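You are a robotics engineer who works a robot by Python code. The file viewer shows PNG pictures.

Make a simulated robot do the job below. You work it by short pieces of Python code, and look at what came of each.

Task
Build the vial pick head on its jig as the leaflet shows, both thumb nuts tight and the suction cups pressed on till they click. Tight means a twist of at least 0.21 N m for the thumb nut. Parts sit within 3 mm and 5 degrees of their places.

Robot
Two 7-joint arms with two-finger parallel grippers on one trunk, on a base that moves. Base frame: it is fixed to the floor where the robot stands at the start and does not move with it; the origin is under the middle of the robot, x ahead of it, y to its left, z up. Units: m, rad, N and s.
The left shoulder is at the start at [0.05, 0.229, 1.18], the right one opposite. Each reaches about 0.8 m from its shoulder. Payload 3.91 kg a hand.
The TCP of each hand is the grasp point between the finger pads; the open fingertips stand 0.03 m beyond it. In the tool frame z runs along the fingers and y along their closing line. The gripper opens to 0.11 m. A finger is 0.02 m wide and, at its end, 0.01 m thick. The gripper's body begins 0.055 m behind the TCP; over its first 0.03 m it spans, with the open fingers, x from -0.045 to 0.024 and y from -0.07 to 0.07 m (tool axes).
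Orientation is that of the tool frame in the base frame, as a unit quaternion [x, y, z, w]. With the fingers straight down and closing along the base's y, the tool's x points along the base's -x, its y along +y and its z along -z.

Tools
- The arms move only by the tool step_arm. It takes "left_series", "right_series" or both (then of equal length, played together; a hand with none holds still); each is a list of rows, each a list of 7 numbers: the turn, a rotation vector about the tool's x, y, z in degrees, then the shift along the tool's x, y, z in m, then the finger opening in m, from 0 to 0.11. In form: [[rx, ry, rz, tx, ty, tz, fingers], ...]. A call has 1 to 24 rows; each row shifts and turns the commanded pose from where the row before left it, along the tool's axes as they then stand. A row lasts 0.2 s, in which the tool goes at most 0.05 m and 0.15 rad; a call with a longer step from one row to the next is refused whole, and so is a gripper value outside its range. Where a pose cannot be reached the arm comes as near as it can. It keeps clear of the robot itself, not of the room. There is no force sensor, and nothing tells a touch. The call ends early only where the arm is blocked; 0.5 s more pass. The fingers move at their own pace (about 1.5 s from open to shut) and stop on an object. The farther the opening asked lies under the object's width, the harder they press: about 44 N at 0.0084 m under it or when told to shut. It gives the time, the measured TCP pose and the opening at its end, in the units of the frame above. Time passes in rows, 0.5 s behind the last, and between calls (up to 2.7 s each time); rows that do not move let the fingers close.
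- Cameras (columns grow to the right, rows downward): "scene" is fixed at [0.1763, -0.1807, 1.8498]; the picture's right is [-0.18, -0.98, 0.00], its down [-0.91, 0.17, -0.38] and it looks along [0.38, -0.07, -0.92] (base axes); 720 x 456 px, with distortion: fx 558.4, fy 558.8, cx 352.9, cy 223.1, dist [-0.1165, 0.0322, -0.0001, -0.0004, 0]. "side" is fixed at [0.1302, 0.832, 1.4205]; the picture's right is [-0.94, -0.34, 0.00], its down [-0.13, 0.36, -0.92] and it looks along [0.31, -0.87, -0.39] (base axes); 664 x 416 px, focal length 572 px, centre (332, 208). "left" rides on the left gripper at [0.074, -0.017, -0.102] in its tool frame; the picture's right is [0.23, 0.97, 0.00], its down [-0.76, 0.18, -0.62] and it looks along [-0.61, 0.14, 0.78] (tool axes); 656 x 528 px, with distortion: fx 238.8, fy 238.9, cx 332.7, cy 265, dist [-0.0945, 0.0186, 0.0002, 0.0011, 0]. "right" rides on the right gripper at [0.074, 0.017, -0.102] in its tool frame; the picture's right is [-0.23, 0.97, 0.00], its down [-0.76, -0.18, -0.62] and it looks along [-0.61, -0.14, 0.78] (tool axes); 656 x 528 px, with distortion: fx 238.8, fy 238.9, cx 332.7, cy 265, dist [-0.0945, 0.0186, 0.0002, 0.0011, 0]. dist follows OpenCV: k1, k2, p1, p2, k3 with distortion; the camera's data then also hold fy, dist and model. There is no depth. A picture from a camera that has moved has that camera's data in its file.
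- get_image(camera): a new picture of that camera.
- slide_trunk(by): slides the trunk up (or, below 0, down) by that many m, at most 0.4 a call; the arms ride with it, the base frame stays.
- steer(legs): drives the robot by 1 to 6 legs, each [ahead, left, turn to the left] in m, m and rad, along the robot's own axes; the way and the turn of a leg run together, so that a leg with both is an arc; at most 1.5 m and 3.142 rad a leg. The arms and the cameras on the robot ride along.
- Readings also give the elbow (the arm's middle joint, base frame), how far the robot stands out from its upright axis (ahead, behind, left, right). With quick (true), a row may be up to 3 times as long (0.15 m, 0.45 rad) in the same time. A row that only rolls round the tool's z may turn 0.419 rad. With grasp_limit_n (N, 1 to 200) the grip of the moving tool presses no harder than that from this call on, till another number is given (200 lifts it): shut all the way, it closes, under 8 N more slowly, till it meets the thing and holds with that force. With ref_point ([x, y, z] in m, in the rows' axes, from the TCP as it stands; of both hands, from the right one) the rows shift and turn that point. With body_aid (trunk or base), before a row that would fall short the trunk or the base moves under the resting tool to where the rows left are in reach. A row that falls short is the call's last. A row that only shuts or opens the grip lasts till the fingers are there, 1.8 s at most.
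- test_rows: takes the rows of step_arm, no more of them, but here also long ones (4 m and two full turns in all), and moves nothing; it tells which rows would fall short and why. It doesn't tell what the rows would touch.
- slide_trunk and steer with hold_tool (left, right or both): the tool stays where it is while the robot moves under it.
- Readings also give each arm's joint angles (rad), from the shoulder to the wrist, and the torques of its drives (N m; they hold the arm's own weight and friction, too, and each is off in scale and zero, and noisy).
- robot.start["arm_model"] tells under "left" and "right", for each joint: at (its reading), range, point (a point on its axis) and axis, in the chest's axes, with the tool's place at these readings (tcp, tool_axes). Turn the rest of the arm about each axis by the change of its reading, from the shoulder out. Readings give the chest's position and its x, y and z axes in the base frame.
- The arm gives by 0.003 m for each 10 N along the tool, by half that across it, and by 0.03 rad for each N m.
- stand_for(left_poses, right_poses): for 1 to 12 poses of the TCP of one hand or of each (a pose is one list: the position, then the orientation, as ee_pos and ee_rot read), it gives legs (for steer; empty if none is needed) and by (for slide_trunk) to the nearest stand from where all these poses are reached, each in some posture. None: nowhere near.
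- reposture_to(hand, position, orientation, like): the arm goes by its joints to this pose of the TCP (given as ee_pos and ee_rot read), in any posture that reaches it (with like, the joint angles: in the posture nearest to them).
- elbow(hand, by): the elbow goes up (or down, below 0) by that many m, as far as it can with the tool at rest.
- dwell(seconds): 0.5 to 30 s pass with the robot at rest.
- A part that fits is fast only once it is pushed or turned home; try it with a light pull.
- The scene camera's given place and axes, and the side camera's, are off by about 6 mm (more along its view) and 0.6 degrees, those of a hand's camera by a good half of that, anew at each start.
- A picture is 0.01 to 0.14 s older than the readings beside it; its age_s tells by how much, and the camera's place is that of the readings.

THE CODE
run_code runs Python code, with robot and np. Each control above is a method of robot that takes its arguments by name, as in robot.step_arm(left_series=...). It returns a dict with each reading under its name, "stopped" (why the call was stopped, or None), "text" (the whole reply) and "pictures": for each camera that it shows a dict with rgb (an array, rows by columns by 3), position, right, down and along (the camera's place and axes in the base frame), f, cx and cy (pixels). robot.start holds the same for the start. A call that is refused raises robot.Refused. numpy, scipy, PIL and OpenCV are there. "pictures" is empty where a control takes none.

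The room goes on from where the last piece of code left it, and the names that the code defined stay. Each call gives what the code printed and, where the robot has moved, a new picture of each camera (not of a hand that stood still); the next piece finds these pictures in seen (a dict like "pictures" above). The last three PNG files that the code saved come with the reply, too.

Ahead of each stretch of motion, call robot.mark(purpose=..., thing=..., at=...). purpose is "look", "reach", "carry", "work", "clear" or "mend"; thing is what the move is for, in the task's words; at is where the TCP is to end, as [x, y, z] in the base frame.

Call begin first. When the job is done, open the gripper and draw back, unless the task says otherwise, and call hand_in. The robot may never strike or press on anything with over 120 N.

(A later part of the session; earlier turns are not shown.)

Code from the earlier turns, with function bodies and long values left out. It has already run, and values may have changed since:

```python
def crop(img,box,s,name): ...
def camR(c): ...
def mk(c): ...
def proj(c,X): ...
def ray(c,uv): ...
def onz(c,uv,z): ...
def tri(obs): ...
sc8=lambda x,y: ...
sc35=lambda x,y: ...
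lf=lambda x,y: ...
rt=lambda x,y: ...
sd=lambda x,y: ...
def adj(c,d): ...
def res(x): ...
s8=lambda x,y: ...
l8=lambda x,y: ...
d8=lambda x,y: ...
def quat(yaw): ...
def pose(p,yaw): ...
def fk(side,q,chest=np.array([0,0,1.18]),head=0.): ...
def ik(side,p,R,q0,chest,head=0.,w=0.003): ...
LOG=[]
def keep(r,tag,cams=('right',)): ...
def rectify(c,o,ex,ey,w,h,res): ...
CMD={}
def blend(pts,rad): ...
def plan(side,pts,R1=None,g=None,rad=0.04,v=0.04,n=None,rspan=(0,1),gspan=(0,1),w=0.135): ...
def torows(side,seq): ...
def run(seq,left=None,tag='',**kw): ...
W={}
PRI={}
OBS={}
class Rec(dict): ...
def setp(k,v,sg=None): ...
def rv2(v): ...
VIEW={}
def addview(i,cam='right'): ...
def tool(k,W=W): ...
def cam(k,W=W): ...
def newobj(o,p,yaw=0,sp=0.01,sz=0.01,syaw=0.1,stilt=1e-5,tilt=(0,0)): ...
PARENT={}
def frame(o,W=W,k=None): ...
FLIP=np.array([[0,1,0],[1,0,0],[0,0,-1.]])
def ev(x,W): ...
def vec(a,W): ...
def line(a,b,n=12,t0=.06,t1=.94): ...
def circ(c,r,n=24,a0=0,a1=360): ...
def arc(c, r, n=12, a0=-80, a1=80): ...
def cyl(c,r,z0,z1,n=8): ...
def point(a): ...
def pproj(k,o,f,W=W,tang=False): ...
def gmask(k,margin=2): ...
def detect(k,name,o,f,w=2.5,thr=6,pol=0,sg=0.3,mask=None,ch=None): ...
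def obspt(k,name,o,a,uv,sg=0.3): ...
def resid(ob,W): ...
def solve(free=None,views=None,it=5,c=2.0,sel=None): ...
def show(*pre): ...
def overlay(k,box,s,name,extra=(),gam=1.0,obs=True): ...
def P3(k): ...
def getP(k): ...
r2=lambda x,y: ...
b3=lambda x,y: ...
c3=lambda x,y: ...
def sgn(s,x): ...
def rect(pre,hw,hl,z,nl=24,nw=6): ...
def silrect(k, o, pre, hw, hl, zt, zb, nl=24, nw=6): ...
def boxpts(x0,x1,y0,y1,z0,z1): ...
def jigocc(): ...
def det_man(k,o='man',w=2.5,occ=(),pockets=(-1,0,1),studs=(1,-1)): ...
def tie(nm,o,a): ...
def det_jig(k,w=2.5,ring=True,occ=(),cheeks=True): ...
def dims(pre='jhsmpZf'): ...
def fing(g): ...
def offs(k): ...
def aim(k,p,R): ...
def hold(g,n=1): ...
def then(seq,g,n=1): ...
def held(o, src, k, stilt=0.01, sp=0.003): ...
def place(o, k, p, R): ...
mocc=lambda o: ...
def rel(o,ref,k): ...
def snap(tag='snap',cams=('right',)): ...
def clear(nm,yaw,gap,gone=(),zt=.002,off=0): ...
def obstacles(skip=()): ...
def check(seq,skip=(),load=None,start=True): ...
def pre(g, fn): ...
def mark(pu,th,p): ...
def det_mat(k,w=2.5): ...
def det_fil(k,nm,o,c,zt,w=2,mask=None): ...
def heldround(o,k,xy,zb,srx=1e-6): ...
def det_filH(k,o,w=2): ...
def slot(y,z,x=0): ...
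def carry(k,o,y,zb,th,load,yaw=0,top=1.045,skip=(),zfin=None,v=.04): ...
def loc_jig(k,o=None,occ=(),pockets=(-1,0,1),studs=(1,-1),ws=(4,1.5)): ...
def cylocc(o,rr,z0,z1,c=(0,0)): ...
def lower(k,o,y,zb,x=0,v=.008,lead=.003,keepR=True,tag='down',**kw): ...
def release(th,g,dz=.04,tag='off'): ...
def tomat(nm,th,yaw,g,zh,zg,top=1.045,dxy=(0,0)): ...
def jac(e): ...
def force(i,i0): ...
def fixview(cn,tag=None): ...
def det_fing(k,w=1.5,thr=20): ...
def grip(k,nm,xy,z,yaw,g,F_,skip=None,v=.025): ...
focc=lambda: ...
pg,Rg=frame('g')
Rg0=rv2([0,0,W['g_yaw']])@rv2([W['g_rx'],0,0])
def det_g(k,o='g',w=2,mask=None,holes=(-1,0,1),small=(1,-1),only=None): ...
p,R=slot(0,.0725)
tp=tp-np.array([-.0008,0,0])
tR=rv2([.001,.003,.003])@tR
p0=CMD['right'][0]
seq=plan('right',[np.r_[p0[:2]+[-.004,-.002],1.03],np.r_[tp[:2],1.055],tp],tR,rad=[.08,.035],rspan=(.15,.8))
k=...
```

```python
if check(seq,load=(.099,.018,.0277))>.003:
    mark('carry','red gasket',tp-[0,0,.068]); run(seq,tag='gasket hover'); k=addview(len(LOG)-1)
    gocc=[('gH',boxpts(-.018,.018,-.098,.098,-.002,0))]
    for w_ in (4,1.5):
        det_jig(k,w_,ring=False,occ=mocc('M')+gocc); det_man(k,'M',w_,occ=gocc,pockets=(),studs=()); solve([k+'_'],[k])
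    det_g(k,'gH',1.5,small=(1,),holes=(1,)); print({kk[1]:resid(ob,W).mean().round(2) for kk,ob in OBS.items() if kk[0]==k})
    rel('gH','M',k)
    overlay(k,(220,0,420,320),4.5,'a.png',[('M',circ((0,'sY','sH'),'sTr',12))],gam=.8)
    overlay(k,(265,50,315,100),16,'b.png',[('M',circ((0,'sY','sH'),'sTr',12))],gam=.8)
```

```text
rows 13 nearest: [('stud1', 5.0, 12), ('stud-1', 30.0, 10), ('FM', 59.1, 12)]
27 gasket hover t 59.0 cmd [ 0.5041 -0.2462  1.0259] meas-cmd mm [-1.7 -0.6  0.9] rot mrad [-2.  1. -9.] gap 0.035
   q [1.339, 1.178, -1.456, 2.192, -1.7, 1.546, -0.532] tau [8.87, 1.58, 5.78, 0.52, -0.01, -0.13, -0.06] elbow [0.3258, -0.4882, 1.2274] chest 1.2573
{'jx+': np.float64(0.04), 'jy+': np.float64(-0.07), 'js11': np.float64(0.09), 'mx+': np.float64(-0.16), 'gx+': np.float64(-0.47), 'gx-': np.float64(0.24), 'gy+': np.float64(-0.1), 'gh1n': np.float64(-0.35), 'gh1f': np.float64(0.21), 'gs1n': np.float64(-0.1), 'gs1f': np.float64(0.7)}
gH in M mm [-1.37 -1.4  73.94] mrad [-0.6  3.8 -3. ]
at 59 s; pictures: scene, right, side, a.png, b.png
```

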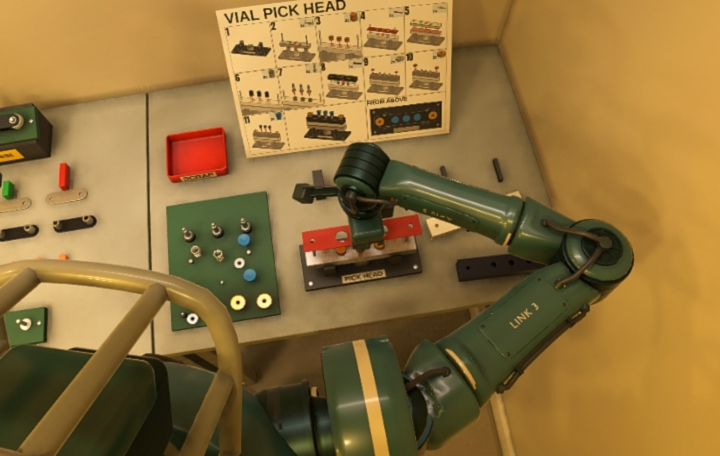

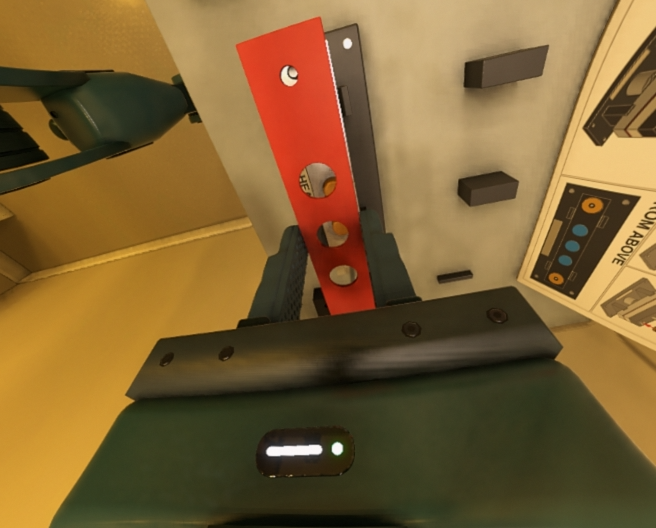

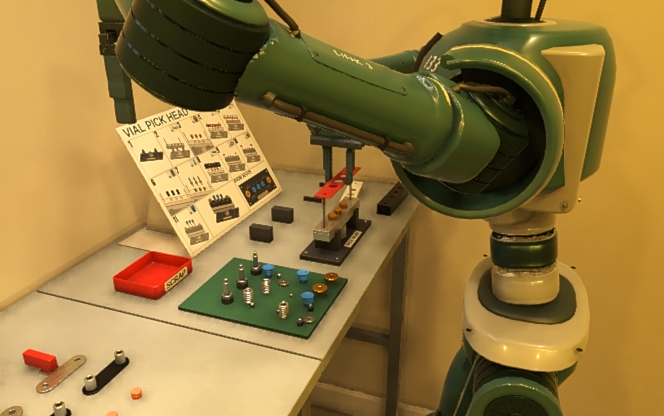

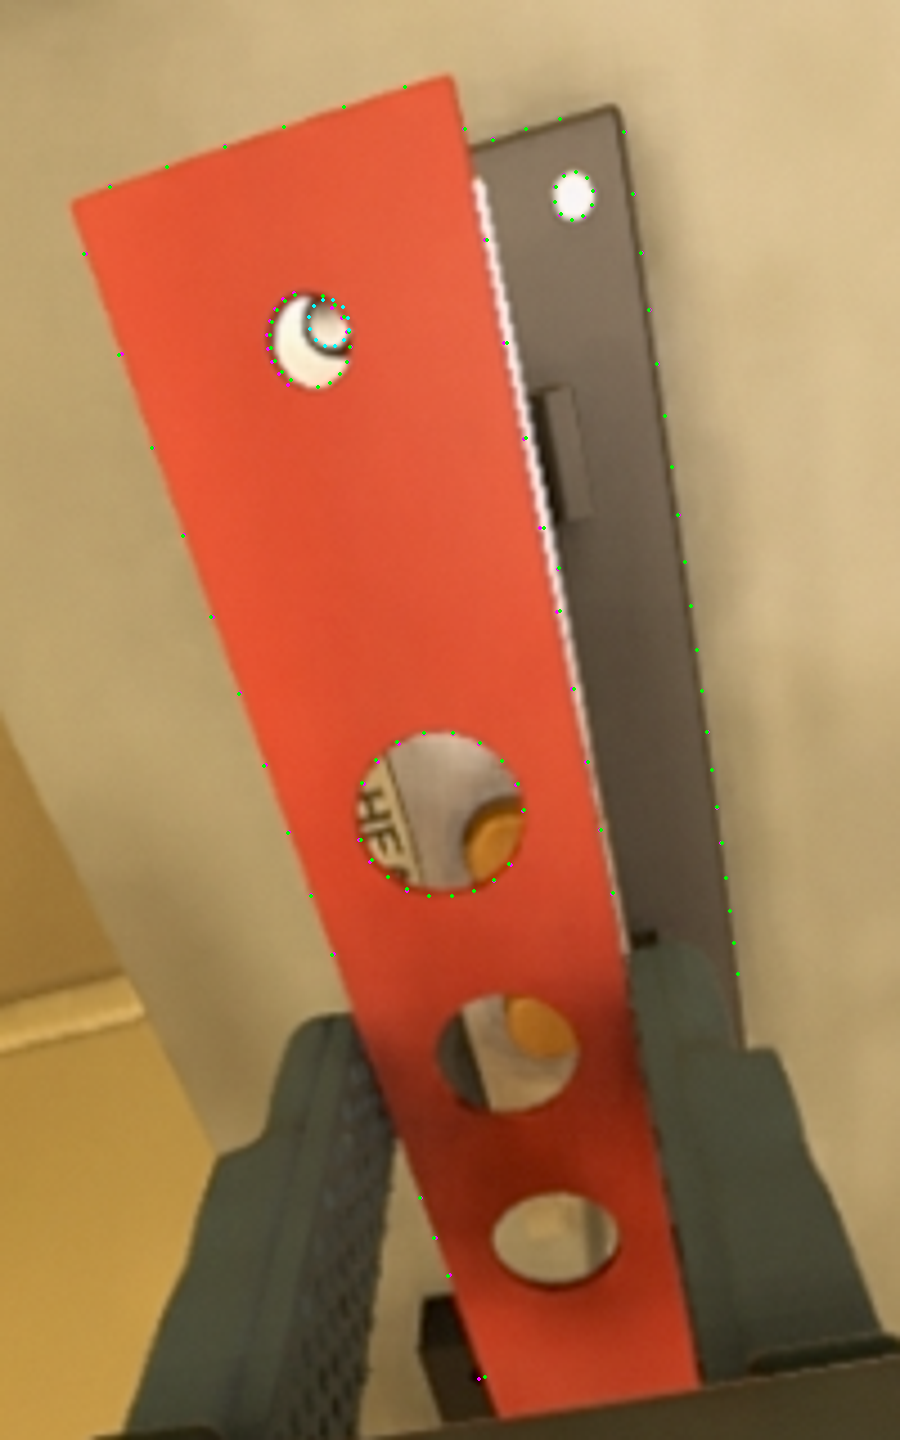

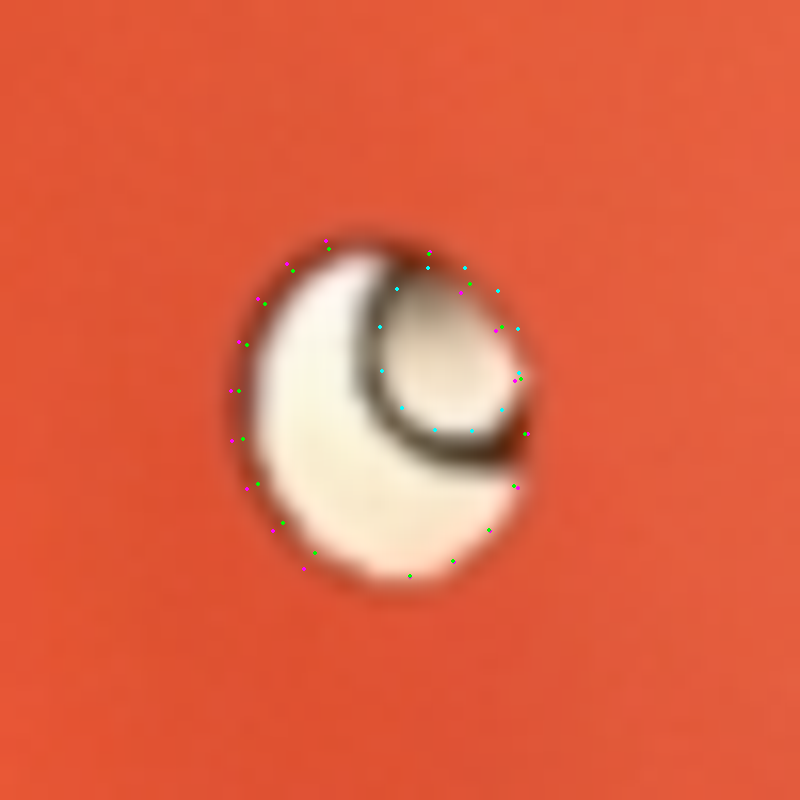

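```python
def step_to(k,o,x,y,z,R=None,n=2,tag='adjust',**kw):
    p,Rs=slot(y,z,x); po,Ro=frame(o,W,k)
    tp,tR=aim(k,*place(o,k,p,Ro if R is None else Rs@R)); print('shift mm',((tp-CMD['right'][0])*1e3).round(2))
    run(plan('right',[tp],tR,n=n),tag=tag,**kw); return addview(len(LOG)-1)
def loc_bar(k,occ,ws=(3,1.5)):
    for w_ in ws:
        det_jig(k,w_,ring=False,occ=mocc('M')+occ); det_man(k,'M',w_,occ=occ,pockets=(),studs=()); q=solve([k+'_'],[k],sel=lambda kk:kk[1][0] in 'jma')
    return q
i0=len(LOG)-1
k=step_to(k,'gH',0,0,.0690); print(loc_bar(k,gocc)); rel('gH','M',k); force(len(LOG)-1,i0)
overlay(k,(265,50,315,100),14,'a.png',[('M',circ((0,'sY','sH'),'sTr',12))],gam=.8)
```

```text
shift mm [ 1.41  1.37 -4.94]
28 adjust t 59.7 cmd [ 0.5055 -0.2448  1.0209] meas-cmd mm [-1.6 -0.   0.8] rot mrad [-0.  2. -6.] gap 0.035
   q [1.328, 1.168, -1.461, 2.182, -1.714, 1.534, -0.534] tau [8.36, 1.62, 5.65, 0.49, -0.23, 0.03, 0.06] elbow [0.3276, -0.4905, 1.2224] chest 1.2573
(32, 0.164)
gH in M mm [ 1.21  0.69 68.36] mrad [ 2.   4.1 -2.1]
force on tool N [-0.4  1.2  1.1] rest [-0.29 -0.35  0.13  0.35 -0.03  0.02  0.12] dtau7 0.12
at 60 s; pictures: scene, right, side, a.png
```

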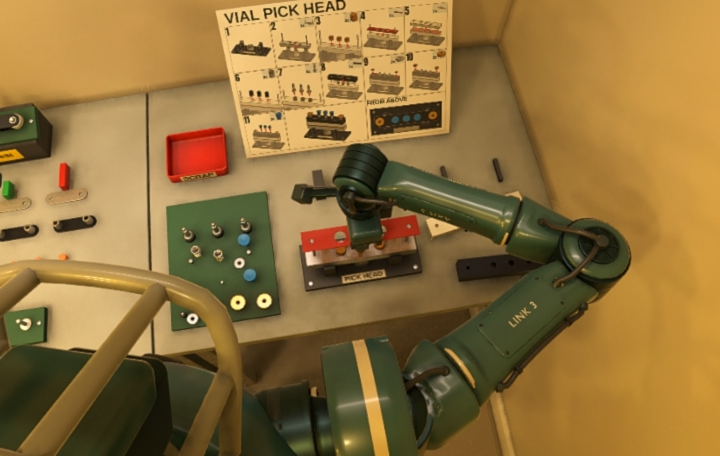

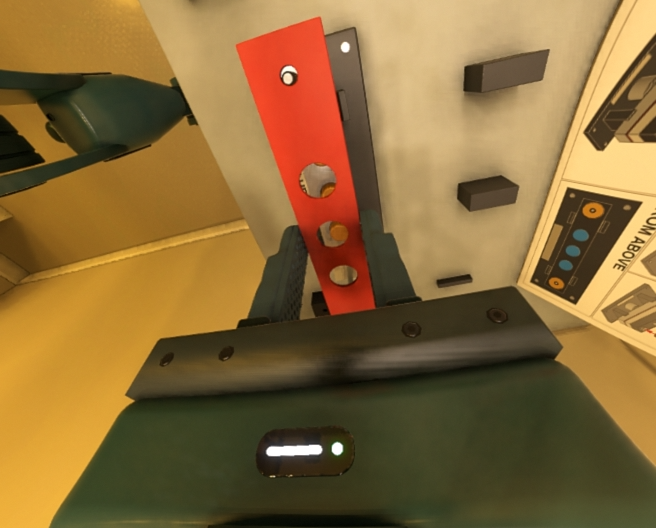

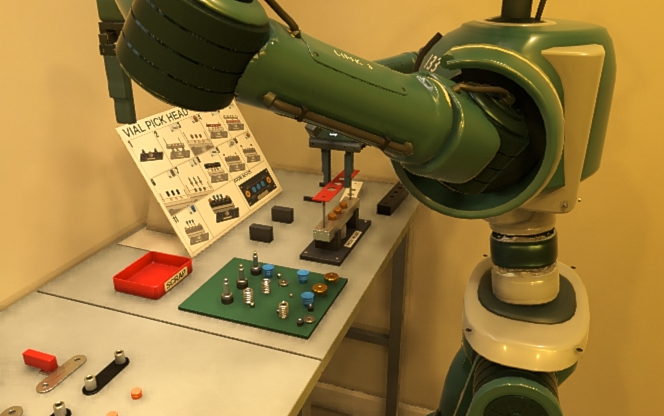

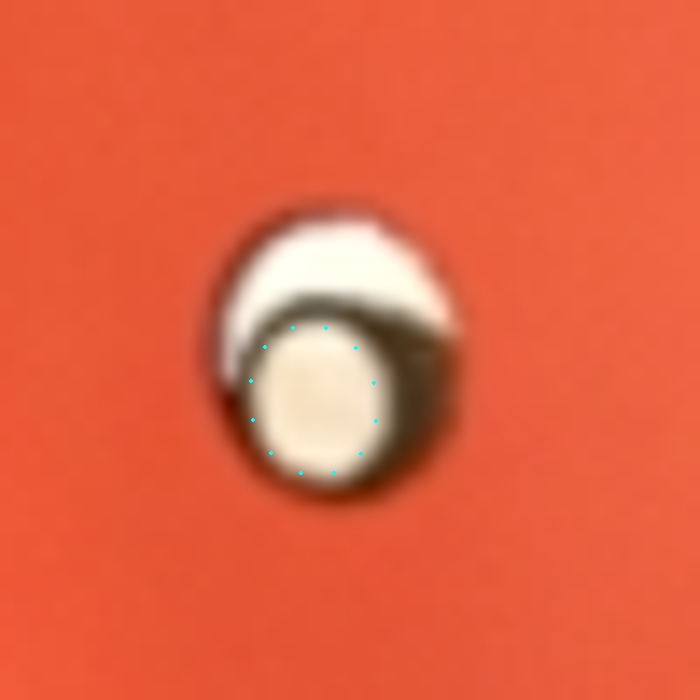

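```python
def inM(o,k):
    p,R=frame(o,W,k); p0,R0=frame('M'); return R0.T@(p-p0)
def sink(k,o,y,z,x=0,gain=(.7,.85),lead=.001,v=.01,tag='sink',dyaw=0,**kw):
    c=inM(o,k); _,Rm=frame('M'); d=Rm@np.array([(x-c[0])*gain[0],(y-c[1])*gain[1],z-c[2]]); p0,R0,g0=CMD['right']; R1=rv2([0,0,dyaw])@R0
    print('shift mm',(d*1e3).round(2))
    first=(p0+[d[0],d[1],-lead],R1,g0); sv=CMD['right']; CMD['right']=list(first); seq=[first]+plan('right',[p0+d],v=v); CMD['right']=sv
    run(seq,tag=tag,**kw); return addview(len(LOG)-1)
k=sink(k,'gH',0,.052,gain=(.6,.65),lead=.0005,v=.007); print(loc_bar(k,gocc)); rel('gH','M',k); force(len(LOG)-1,i0)
det_g(k,'gH',2,small=(),holes=(1,0)); print({kk[1]:float(resid(ob,W).mean().round(2)) for kk,ob in OBS.items() if kk[0]==k and kk[1][0]=='g'})
overlay(k,(225,10,385,300),4,'a.png',[('M',circ((0,'sY','sH'),'sTr',12))],gam=.8)
crop(robot.get_image(camera='side')['pictures']['side']['rgb'],(300,160,380,260),9,'b.png')
```

```text
shift mm [ -0.71  -0.44 -16.36]
29 sink t 61.0 cmd [ 0.5048 -0.2452  1.0046] meas-cmd mm [-1.9 -0.2  0. ] rot mrad [-4. -2. -6.] gap 0.035
   q [1.292, 1.164, -1.482, 2.175, -1.758, 1.501, -0.531] tau [8.5, 1.35, 5.45, 0.97, -0.05, -0.1, -0.05] elbow [0.3303, -0.489, 1.2206] chest 1.2572
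(32, 0.09)
gH in M mm [ 0.08  0.4  51.02] mrad [-0.3  1.6 -2.9]
force on tool N [0.1 0.1 0.9] rest [-0.06 -0.25 -0.06  0.5  -0.04  0.01  0.01] dtau7 0.01
{'gx+': 0.65, 'gx-': 0.18, 'gy+': -0.08, 'gh1n': -0.27, 'gh1f': 0.09, 'gh0n': -0.05, 'gh0f': -1.11}
at 61 s; pictures: scene, right, side, a.png, b.png
```

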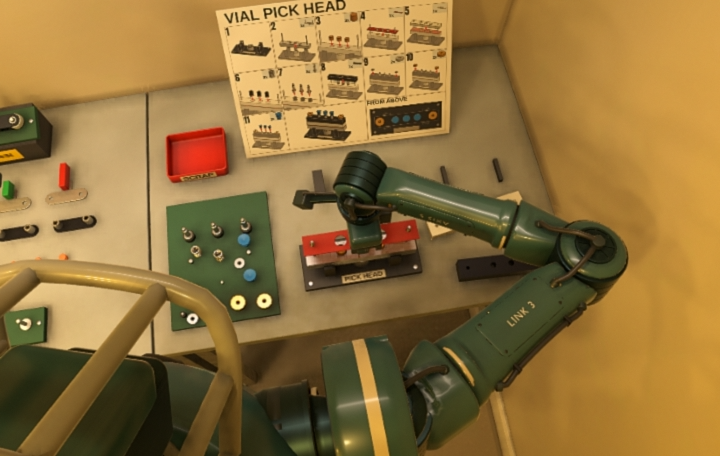

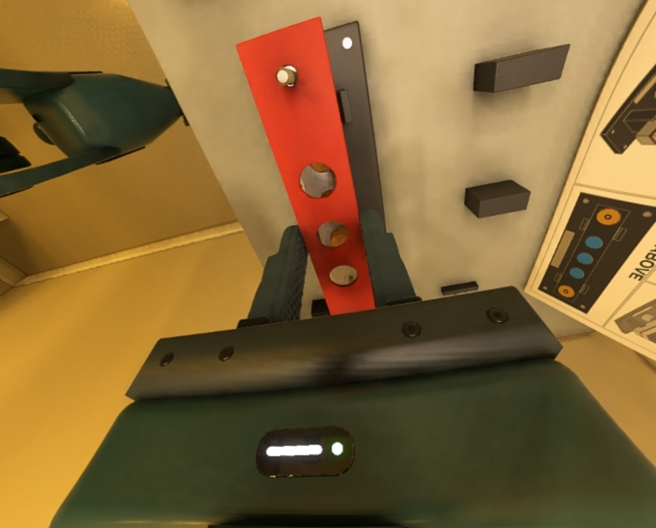

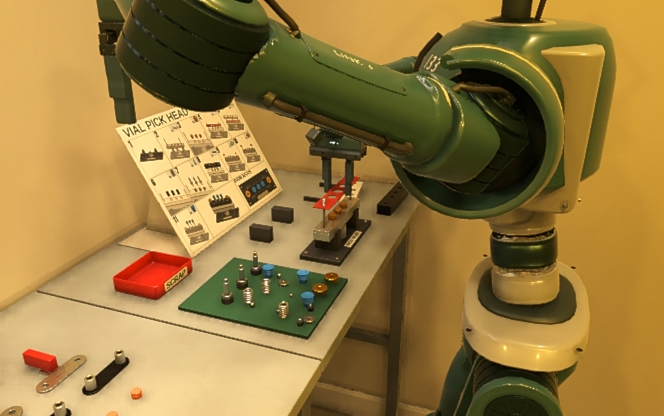

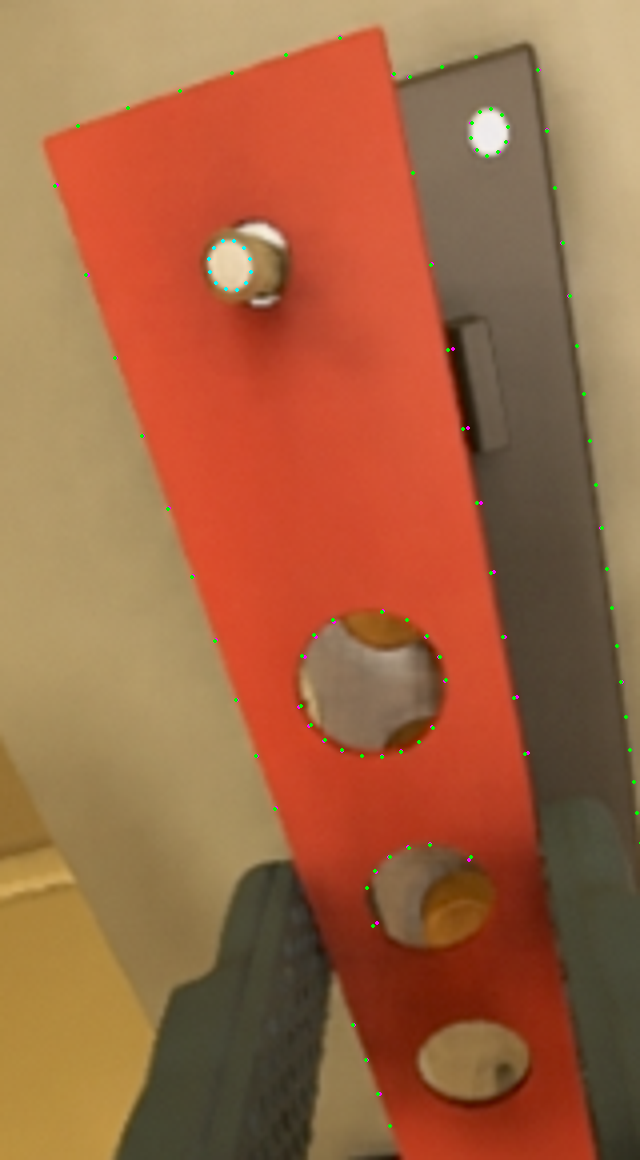

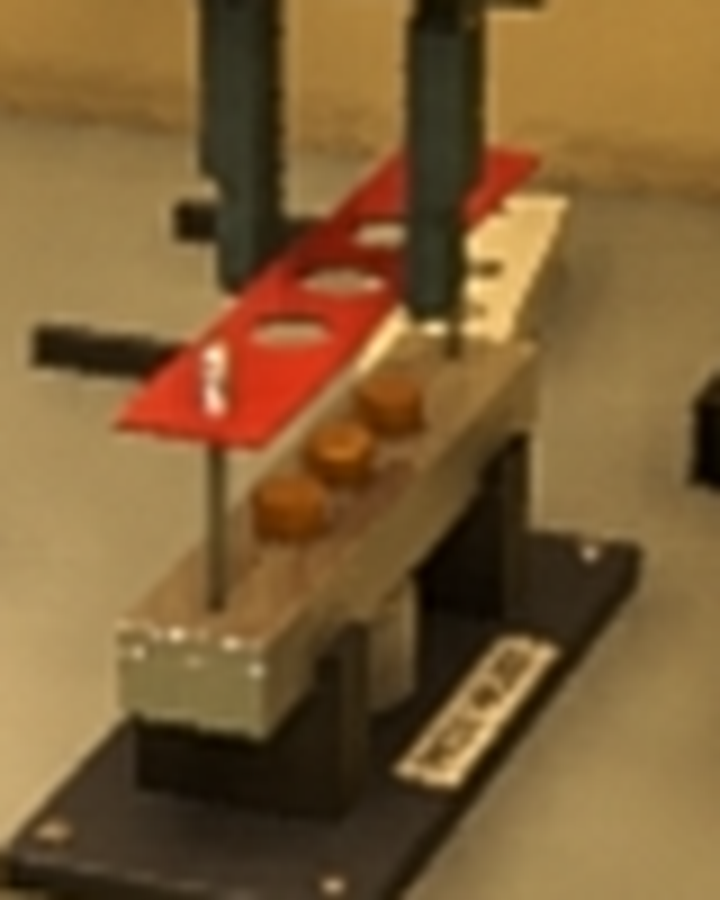

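```python
k=sink(k,'gH',0,.0056,gain=(.5,.7),v=.012); print(loc_bar(k,gocc)); rel('gH','M',k); force(len(LOG)-1,i0)
det_g(k,'gH',2,small=(),holes=()); print({kk[1]:float(resid(ob,W).mean().round(2)) for kk,ob in OBS.items() if kk[0]==k and kk[1][0]=='g'})
overlay(k,(215,10,395,320),4,'a.png',[('M',circ((0,'sY','sH'),'sTr',12))],gam=.8)
crop(robot.get_image(camera='side')['pictures']['side']['rgb'],(300,160,380,260),9,'b.png')
```

```text
shift mm [  0.03  -0.3  -45.42]
30 sink t 63.0 cmd [ 0.5049 -0.2455  0.9592] meas-cmd mm [-1.6 -0.8 -0.3] rot mrad [-2. -2. -6.] gap 0.035
   q [1.218, 1.141, -1.557, 2.128, -1.861, 1.396, -0.532] tau [8.2, 2.55, 5.43, 1.41, -0.08, -0.13, -0.01] elbow [0.3307, -0.4866, 1.209] chest 1.2593
(46, 0.238)
gH in M mm [-0.38 -0.39  6.26] mrad [-0.2  2.  -2.1]
force on tool N [0.  0.2 0.9] rest [-0.37  0.92 -0.08  0.99 -0.06 -0.03  0.05] dtau7 0.05
{'gx+': -0.6, 'gx-': -0.23, 'gy+': -0.95}
at 63 s; pictures: scene, right, side, a.png, b.png
```

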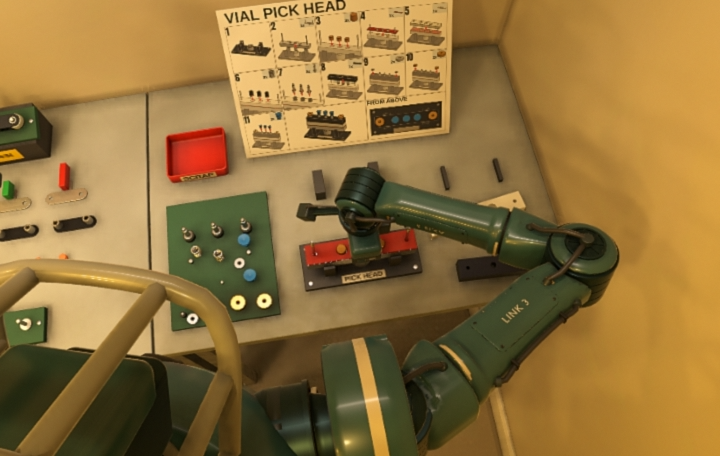

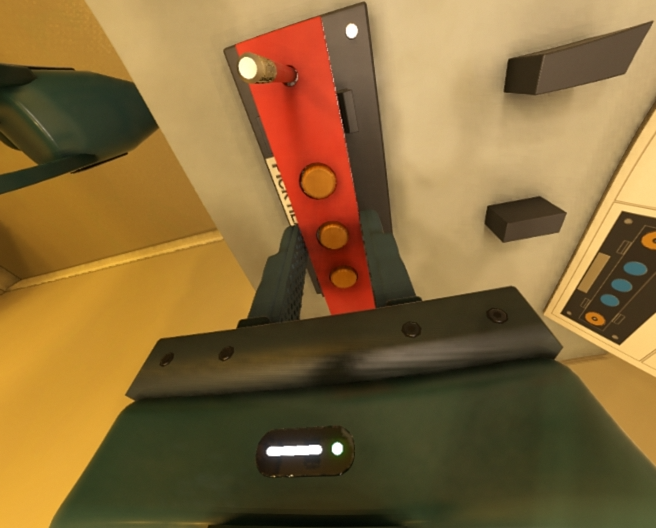

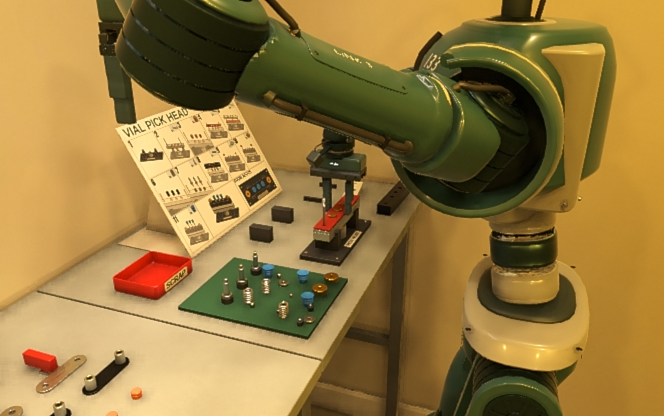

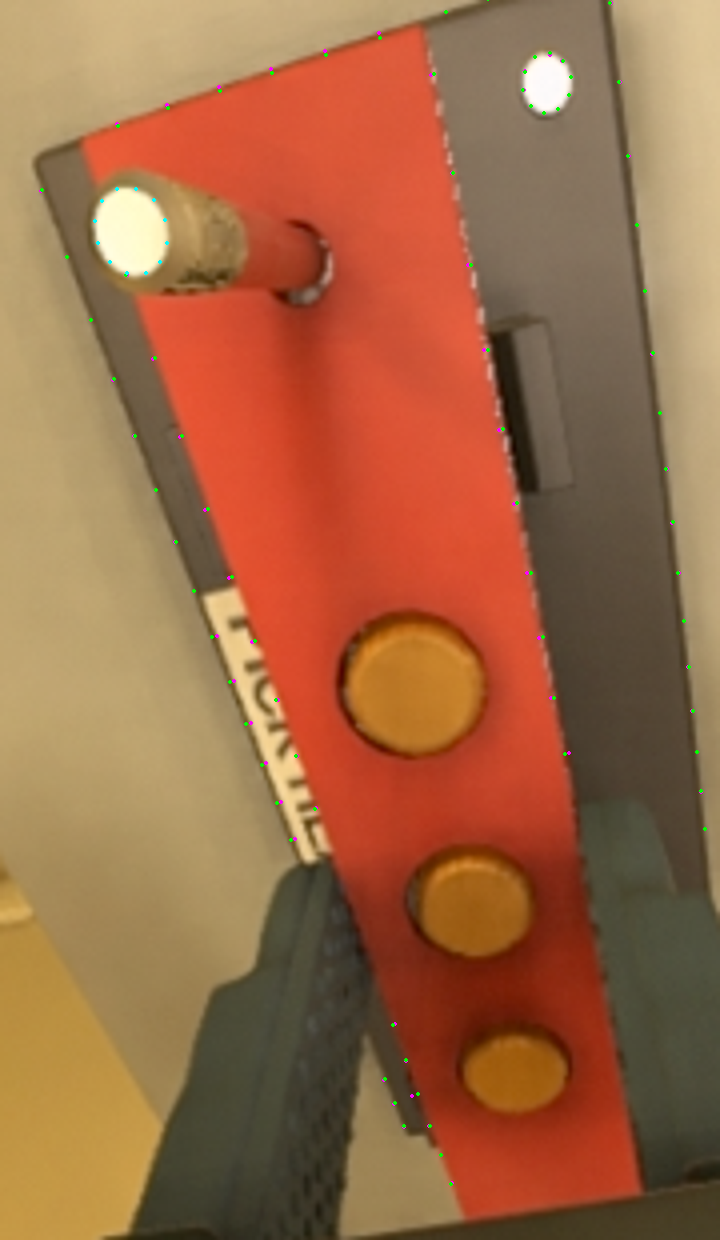

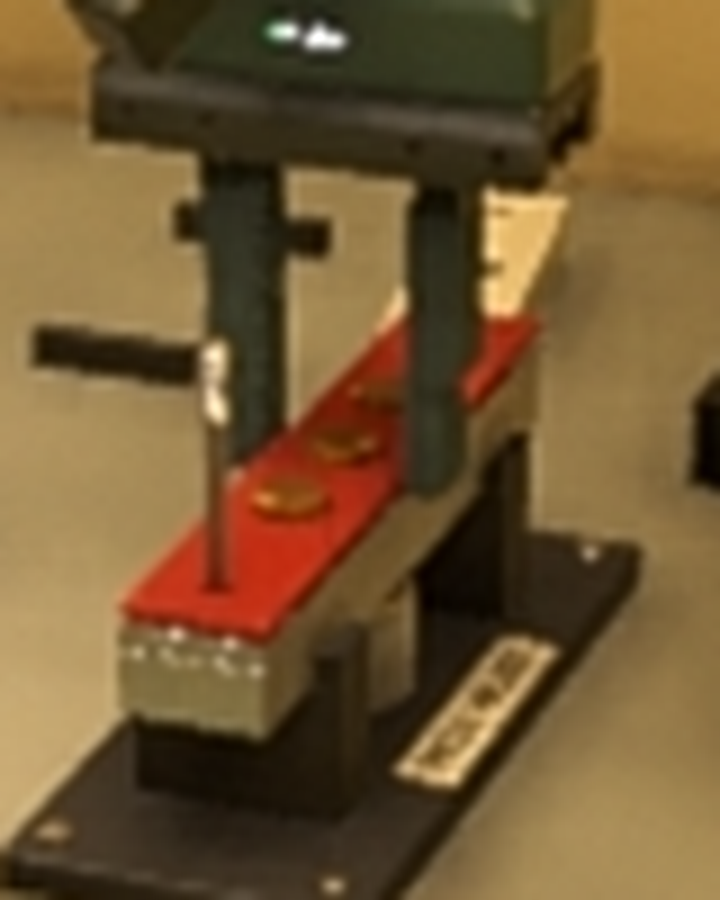

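```python
kA=release('red gasket',.046,dz=.05)
PARENT['G']='M'; newobj('G',(0,0,.002),0,.001,.002,.005,.005)
for w_ in (3,1.5):
    det_jig(kA,w_,ring=False,occ=mocc('M')); det_g(kA,'G',w_,holes=(),small=()); detect(kA,'stop','M',circ((0,'sY','sH'),'sTr',16),w_,pol=1,thr=20); print(solve([kA+'_','G_']))
show('G_'); overlay(kA,(215,30,395,320),4,'a.png',gam=.8)
for o,pre_,zk in (('c','c_','Zc'),('b','b_','Zb')):
    L_,R_=getP(pre_+'L'),getP(pre_+'R'); d=L_-R_
    newobj(o+'W',np.r_[(L_+R_)[:2]/2,W[zk]],np.arctan2(-d[0],d[1]),.003,.003,.02)
    for nm,y in dict(L='sY',R='-sY').items(): tie(pre_+nm,o+'W',(0,y,0))
    for nm,y in {'1':'pY','2':0,'3':'-pY'}.items(): tie(pre_+nm,o+'W',(0,y,0))
for k_,v in dict(cT=.016,cR=.0098,cr=.0036,bT=.024,bR=.0052,br=.0036).items(): setp(k_,v,.002)
def det_bar(k,o,t,w=2,occ=(),holes=(-1,0,1),small=(1,-1),thr=10):
    VIEW[k]['occ']=list(occ); m=gmask(k,1); VIEW[k]['occ']=[]; n=0
    S_,T_=silrect(k,o,t,'gW','gL',0,f'-{t}T')
    p,R=frame(o,W,k); cp=R.T@(cam(k)['p']-p)
    for nm,f in list(S_.items())+list(T_.items()):
        top=nm in T_ or (t+'t'+nm[1:]) not in T_
        if t=='c' and not top: continue
        if t=='b' and nm in T_: continue
        n+=detect(k,nm,o,f,w,mask=m,thr=thr)
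    for a in holes: n+=detect(k,f'{t}h{a}',o,circ((0,f'{a}*pY',0),t+'R',18),min(w,2),mask=m,thr=thr*.6,pol=-1)
    for a in small: n+=detect(k,f'{t}s{a}',o,circ((0,f'{a}*sY',0),t+'r',12),min(w,2),mask=m,thr=thr*.6,pol=-1)
    return n
print(solve(['cW_','bW_']))
for w_ in (3,1.5):
    for kk in ('right25','right2'): det_bar(kk,'cW','c',w_); det_bar(kk,'bW','b',w_)
    print(solve(['cW_','bW_','cR','cr','bT','bR','br']))
show('cW_','bW_','cR','cr','bT','bR','br')
pc,Rc=frame('cW'); tgt=pc+[0,0,.048]; p0=CMD['right'][0]
seq=plan('right',[np.r_[p0[:2]+[.005,-.005],1.045],np.r_[tgt[:2],1.03],tgt],Rc@FLIP,.052,rad=[.03,.07],rspan=(.1,.9),gspan=(.1,.6))
if check(seq)>.008:
    mark('reach','cream plate',pc+[0,0,.018]); run(seq,tag='over cream'); k=addview(len(LOG)-1)
    for w_ in (4,1.5): det_bar(k,'cW','c',w_); det_bar(k,'bW','b',w_); print(solve([k+'_','cW_','bW_','cR','cr','bT','bR','br']))
    show('cW_','bW_','cR','cr','bT','bR','br',k+'_'); overlay(k,(60,20,430,340),4,'b.png',gam=.7)
```

```text
31 off red gasket t 64.3 cmd [ 0.5049 -0.2455  1.0092] meas-cmd mm [-2.8 -0.1  0.8] rot mrad [-2. -2. -6.] gap 0.0461
   q [1.302, 1.169, -1.482, 2.18, -1.749, 1.503, -0.534] tau [8.17, 1.91, 5.48, 0.95, -0.01, 0.06, 0.01] elbow [0.3281, -0.4903, 1.2248] chest 1.2592
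(4787, 0.207)
(4786, 0.206)
G_x=0.62(0.08)  G_y=0.65(0.09)  G_z=4.15(0.34)  G_yaw=-2.59(1.05)  G_rx=12.65(2.99)  G_ry=1.91(4.78)
(4786, 0.208)
(5268, 0.203)
(5275, 0.204)
cW_x=550.69(0.05)  cW_y=-482.45(0.03)  cW_z=877.40(0.04)  cW_yaw=138.18(0.70)
bW_x=439.13(0.05)  bW_y=-517.96(0.05)  bW_z=885.36(0.04)  bW_yaw=-68.42(0.83)
cR=9.41(0.04)
cr=3.55(0.06)
bT=25.33(0.08)
bR=5.18(0.05)
br=3.33(0.07)
rows 11 nearest: [('stud-1', 16.2, 4), ('FM', 46.0, 0), ('FR', 60.8, 1), ('stud1', 72.0, 0)]
32 over cream t 66.8 cmd [ 0.5507 -0.4824  0.9254] meas-cmd mm [-2.8 -1.5 -1.7] rot mrad [ 2. -1. -4.] gap 0.0514
   q [1.157, 1.361, -1.545, 1.515, -1.637, 1.189, -1.536] tau [7.99, 4.98, 5.88, 0.36, -0.07, -0.08, 0.01] elbow [0.2714, -0.508, 1.2289] chest 1.2594
(5394, 0.205)
(5390, 0.205)
cW_x=550.70(0.05)  cW_y=-482.44(0.03)  cW_z=877.40(0.04)  cW_yaw=138.60(0.68)
bW_x=439.12(0.05)  bW_y=-517.98(0.05)  bW_z=885.34(0.04)  bW_yaw=-68.90(0.76)
cR=9.41(0.04)
cr=3.55(0.06)
bT=25.27(0.07)
bR=5.32(0.03)
br=3.45(0.04)
right32_0=0.56(0.11)  right32_1=0.02(0.14)  right32_2=0.32(0.19)  right32_3=-1.61(1.04)  right32_4=0.31(1.33)  right32_5=0.14(0.99)
at 67 s; pictures: scene, right, side, a.png, b.png
```

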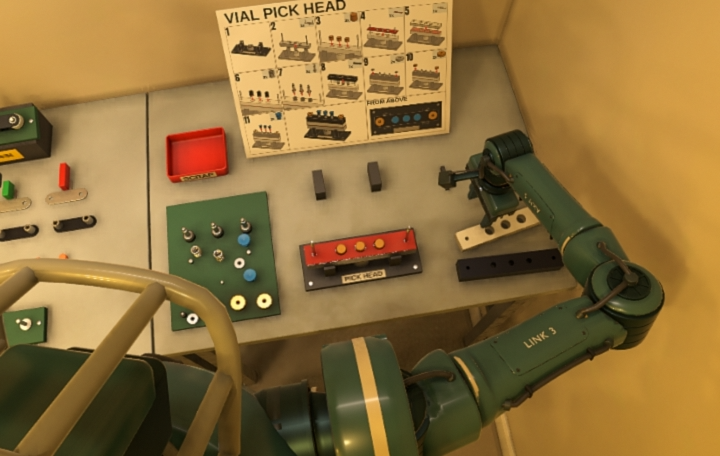

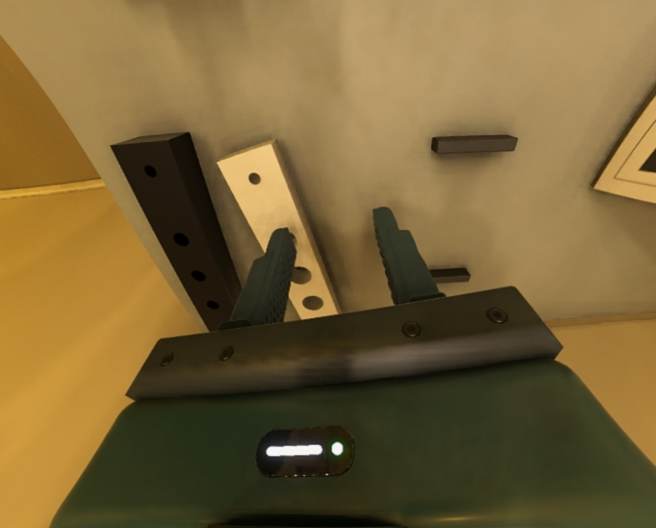

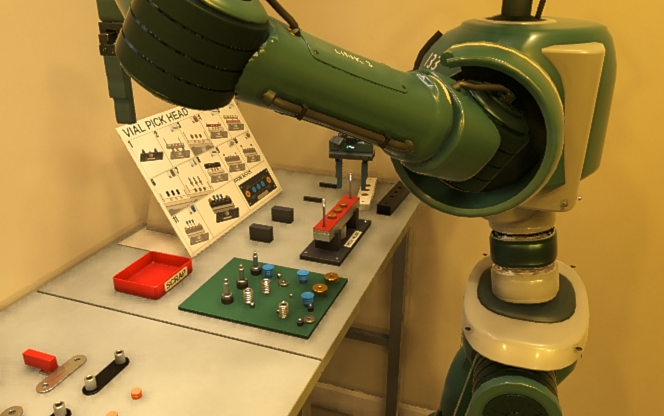

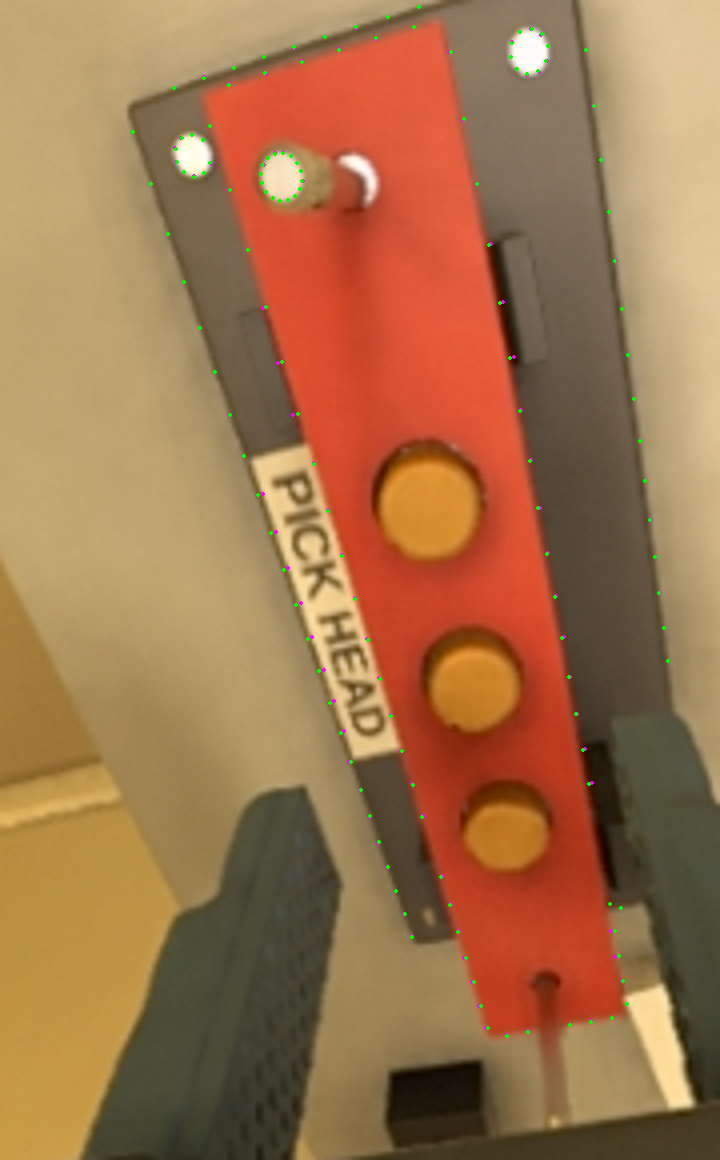

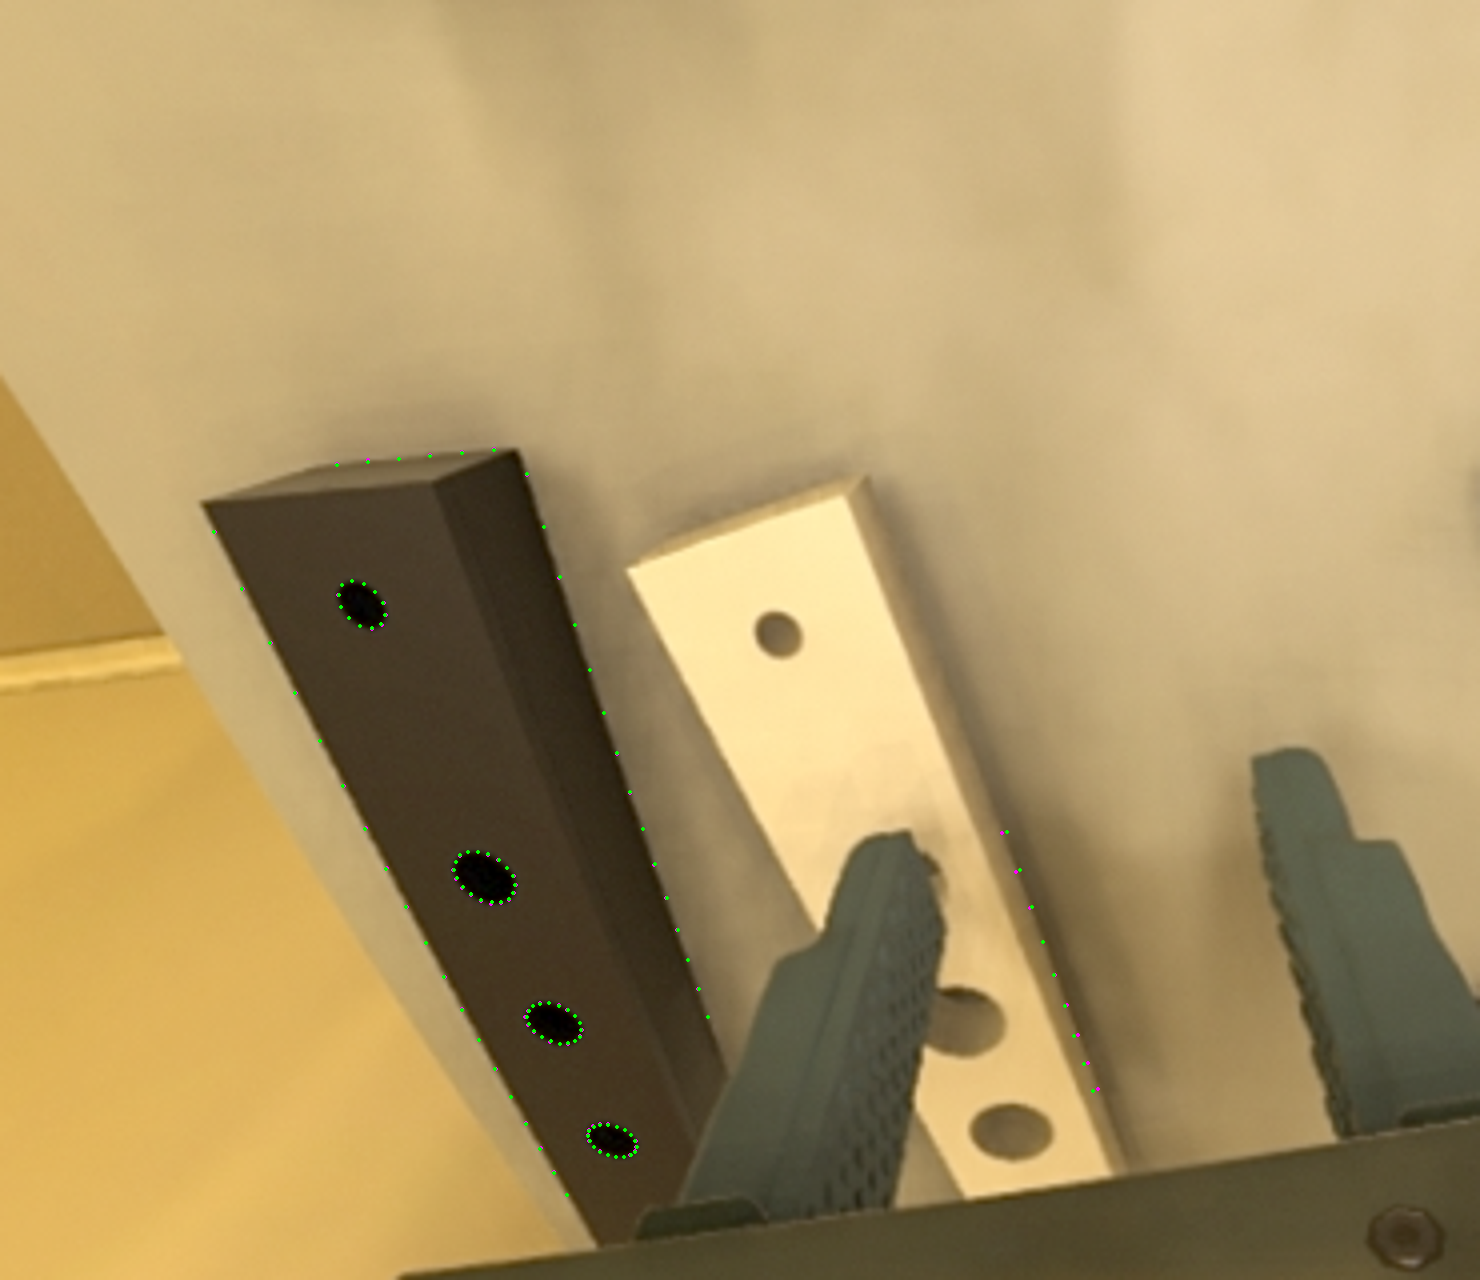

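```python
for kk in list(OBS):
    if kk[0]==k and kk[1][0]=='c': OBS.pop(kk)
solve([k+'_'],[k]); c=cam(k); ov=lambda x,y:(60+x/4,20+y/4)
A=onz(c,ov(778,634),W['cW_z']); B=onz(c,ov(1011,1131),W['cW_z']); d=(A-B)/np.linalg.norm(A-B); print(A,B,np.linalg.norm(A-B))
newobj('cN',A-d*.082,np.arctan2(-d[0],d[1]),.003,.0002,.02)
kc=fixview('scene'); ks=fixview('side')
for w_ in (3,1.5): det_bar(k,'cN','c',w_); print(solve(['cN_','cR','cr',k+'_']))
show('cN_','cR','cr'); overlay(k,(200,120,360,330),5,'a.png',gam=.9)
overlay(kc,(290,170,590,310),5,'b.png',[('cN',f) for f in rect('','gW','gL',0).values()]+[('bW',f) for f in rect('','gW','gL',0).values()])
overlay(ks,(305,170,375,250),14,'c.png',[('M',f) for f in rect('','gW','gL',.002,12,4).values()])
```

```text
[ 0.5033 -0.4509  0.8774] [ 0.5232 -0.5645  0.8774] 0.11533486935118428
(5457, 0.204)
(5456, 0.204)
cN_x=517.39(0.10)  cN_y=-531.68(0.11)  cN_z=877.33(0.14)  cN_yaw=173.10(1.03)
cR=9.43(0.03)
cr=3.62(0.04)
at 67 s; pictures: a.png, b.png, c.png
```

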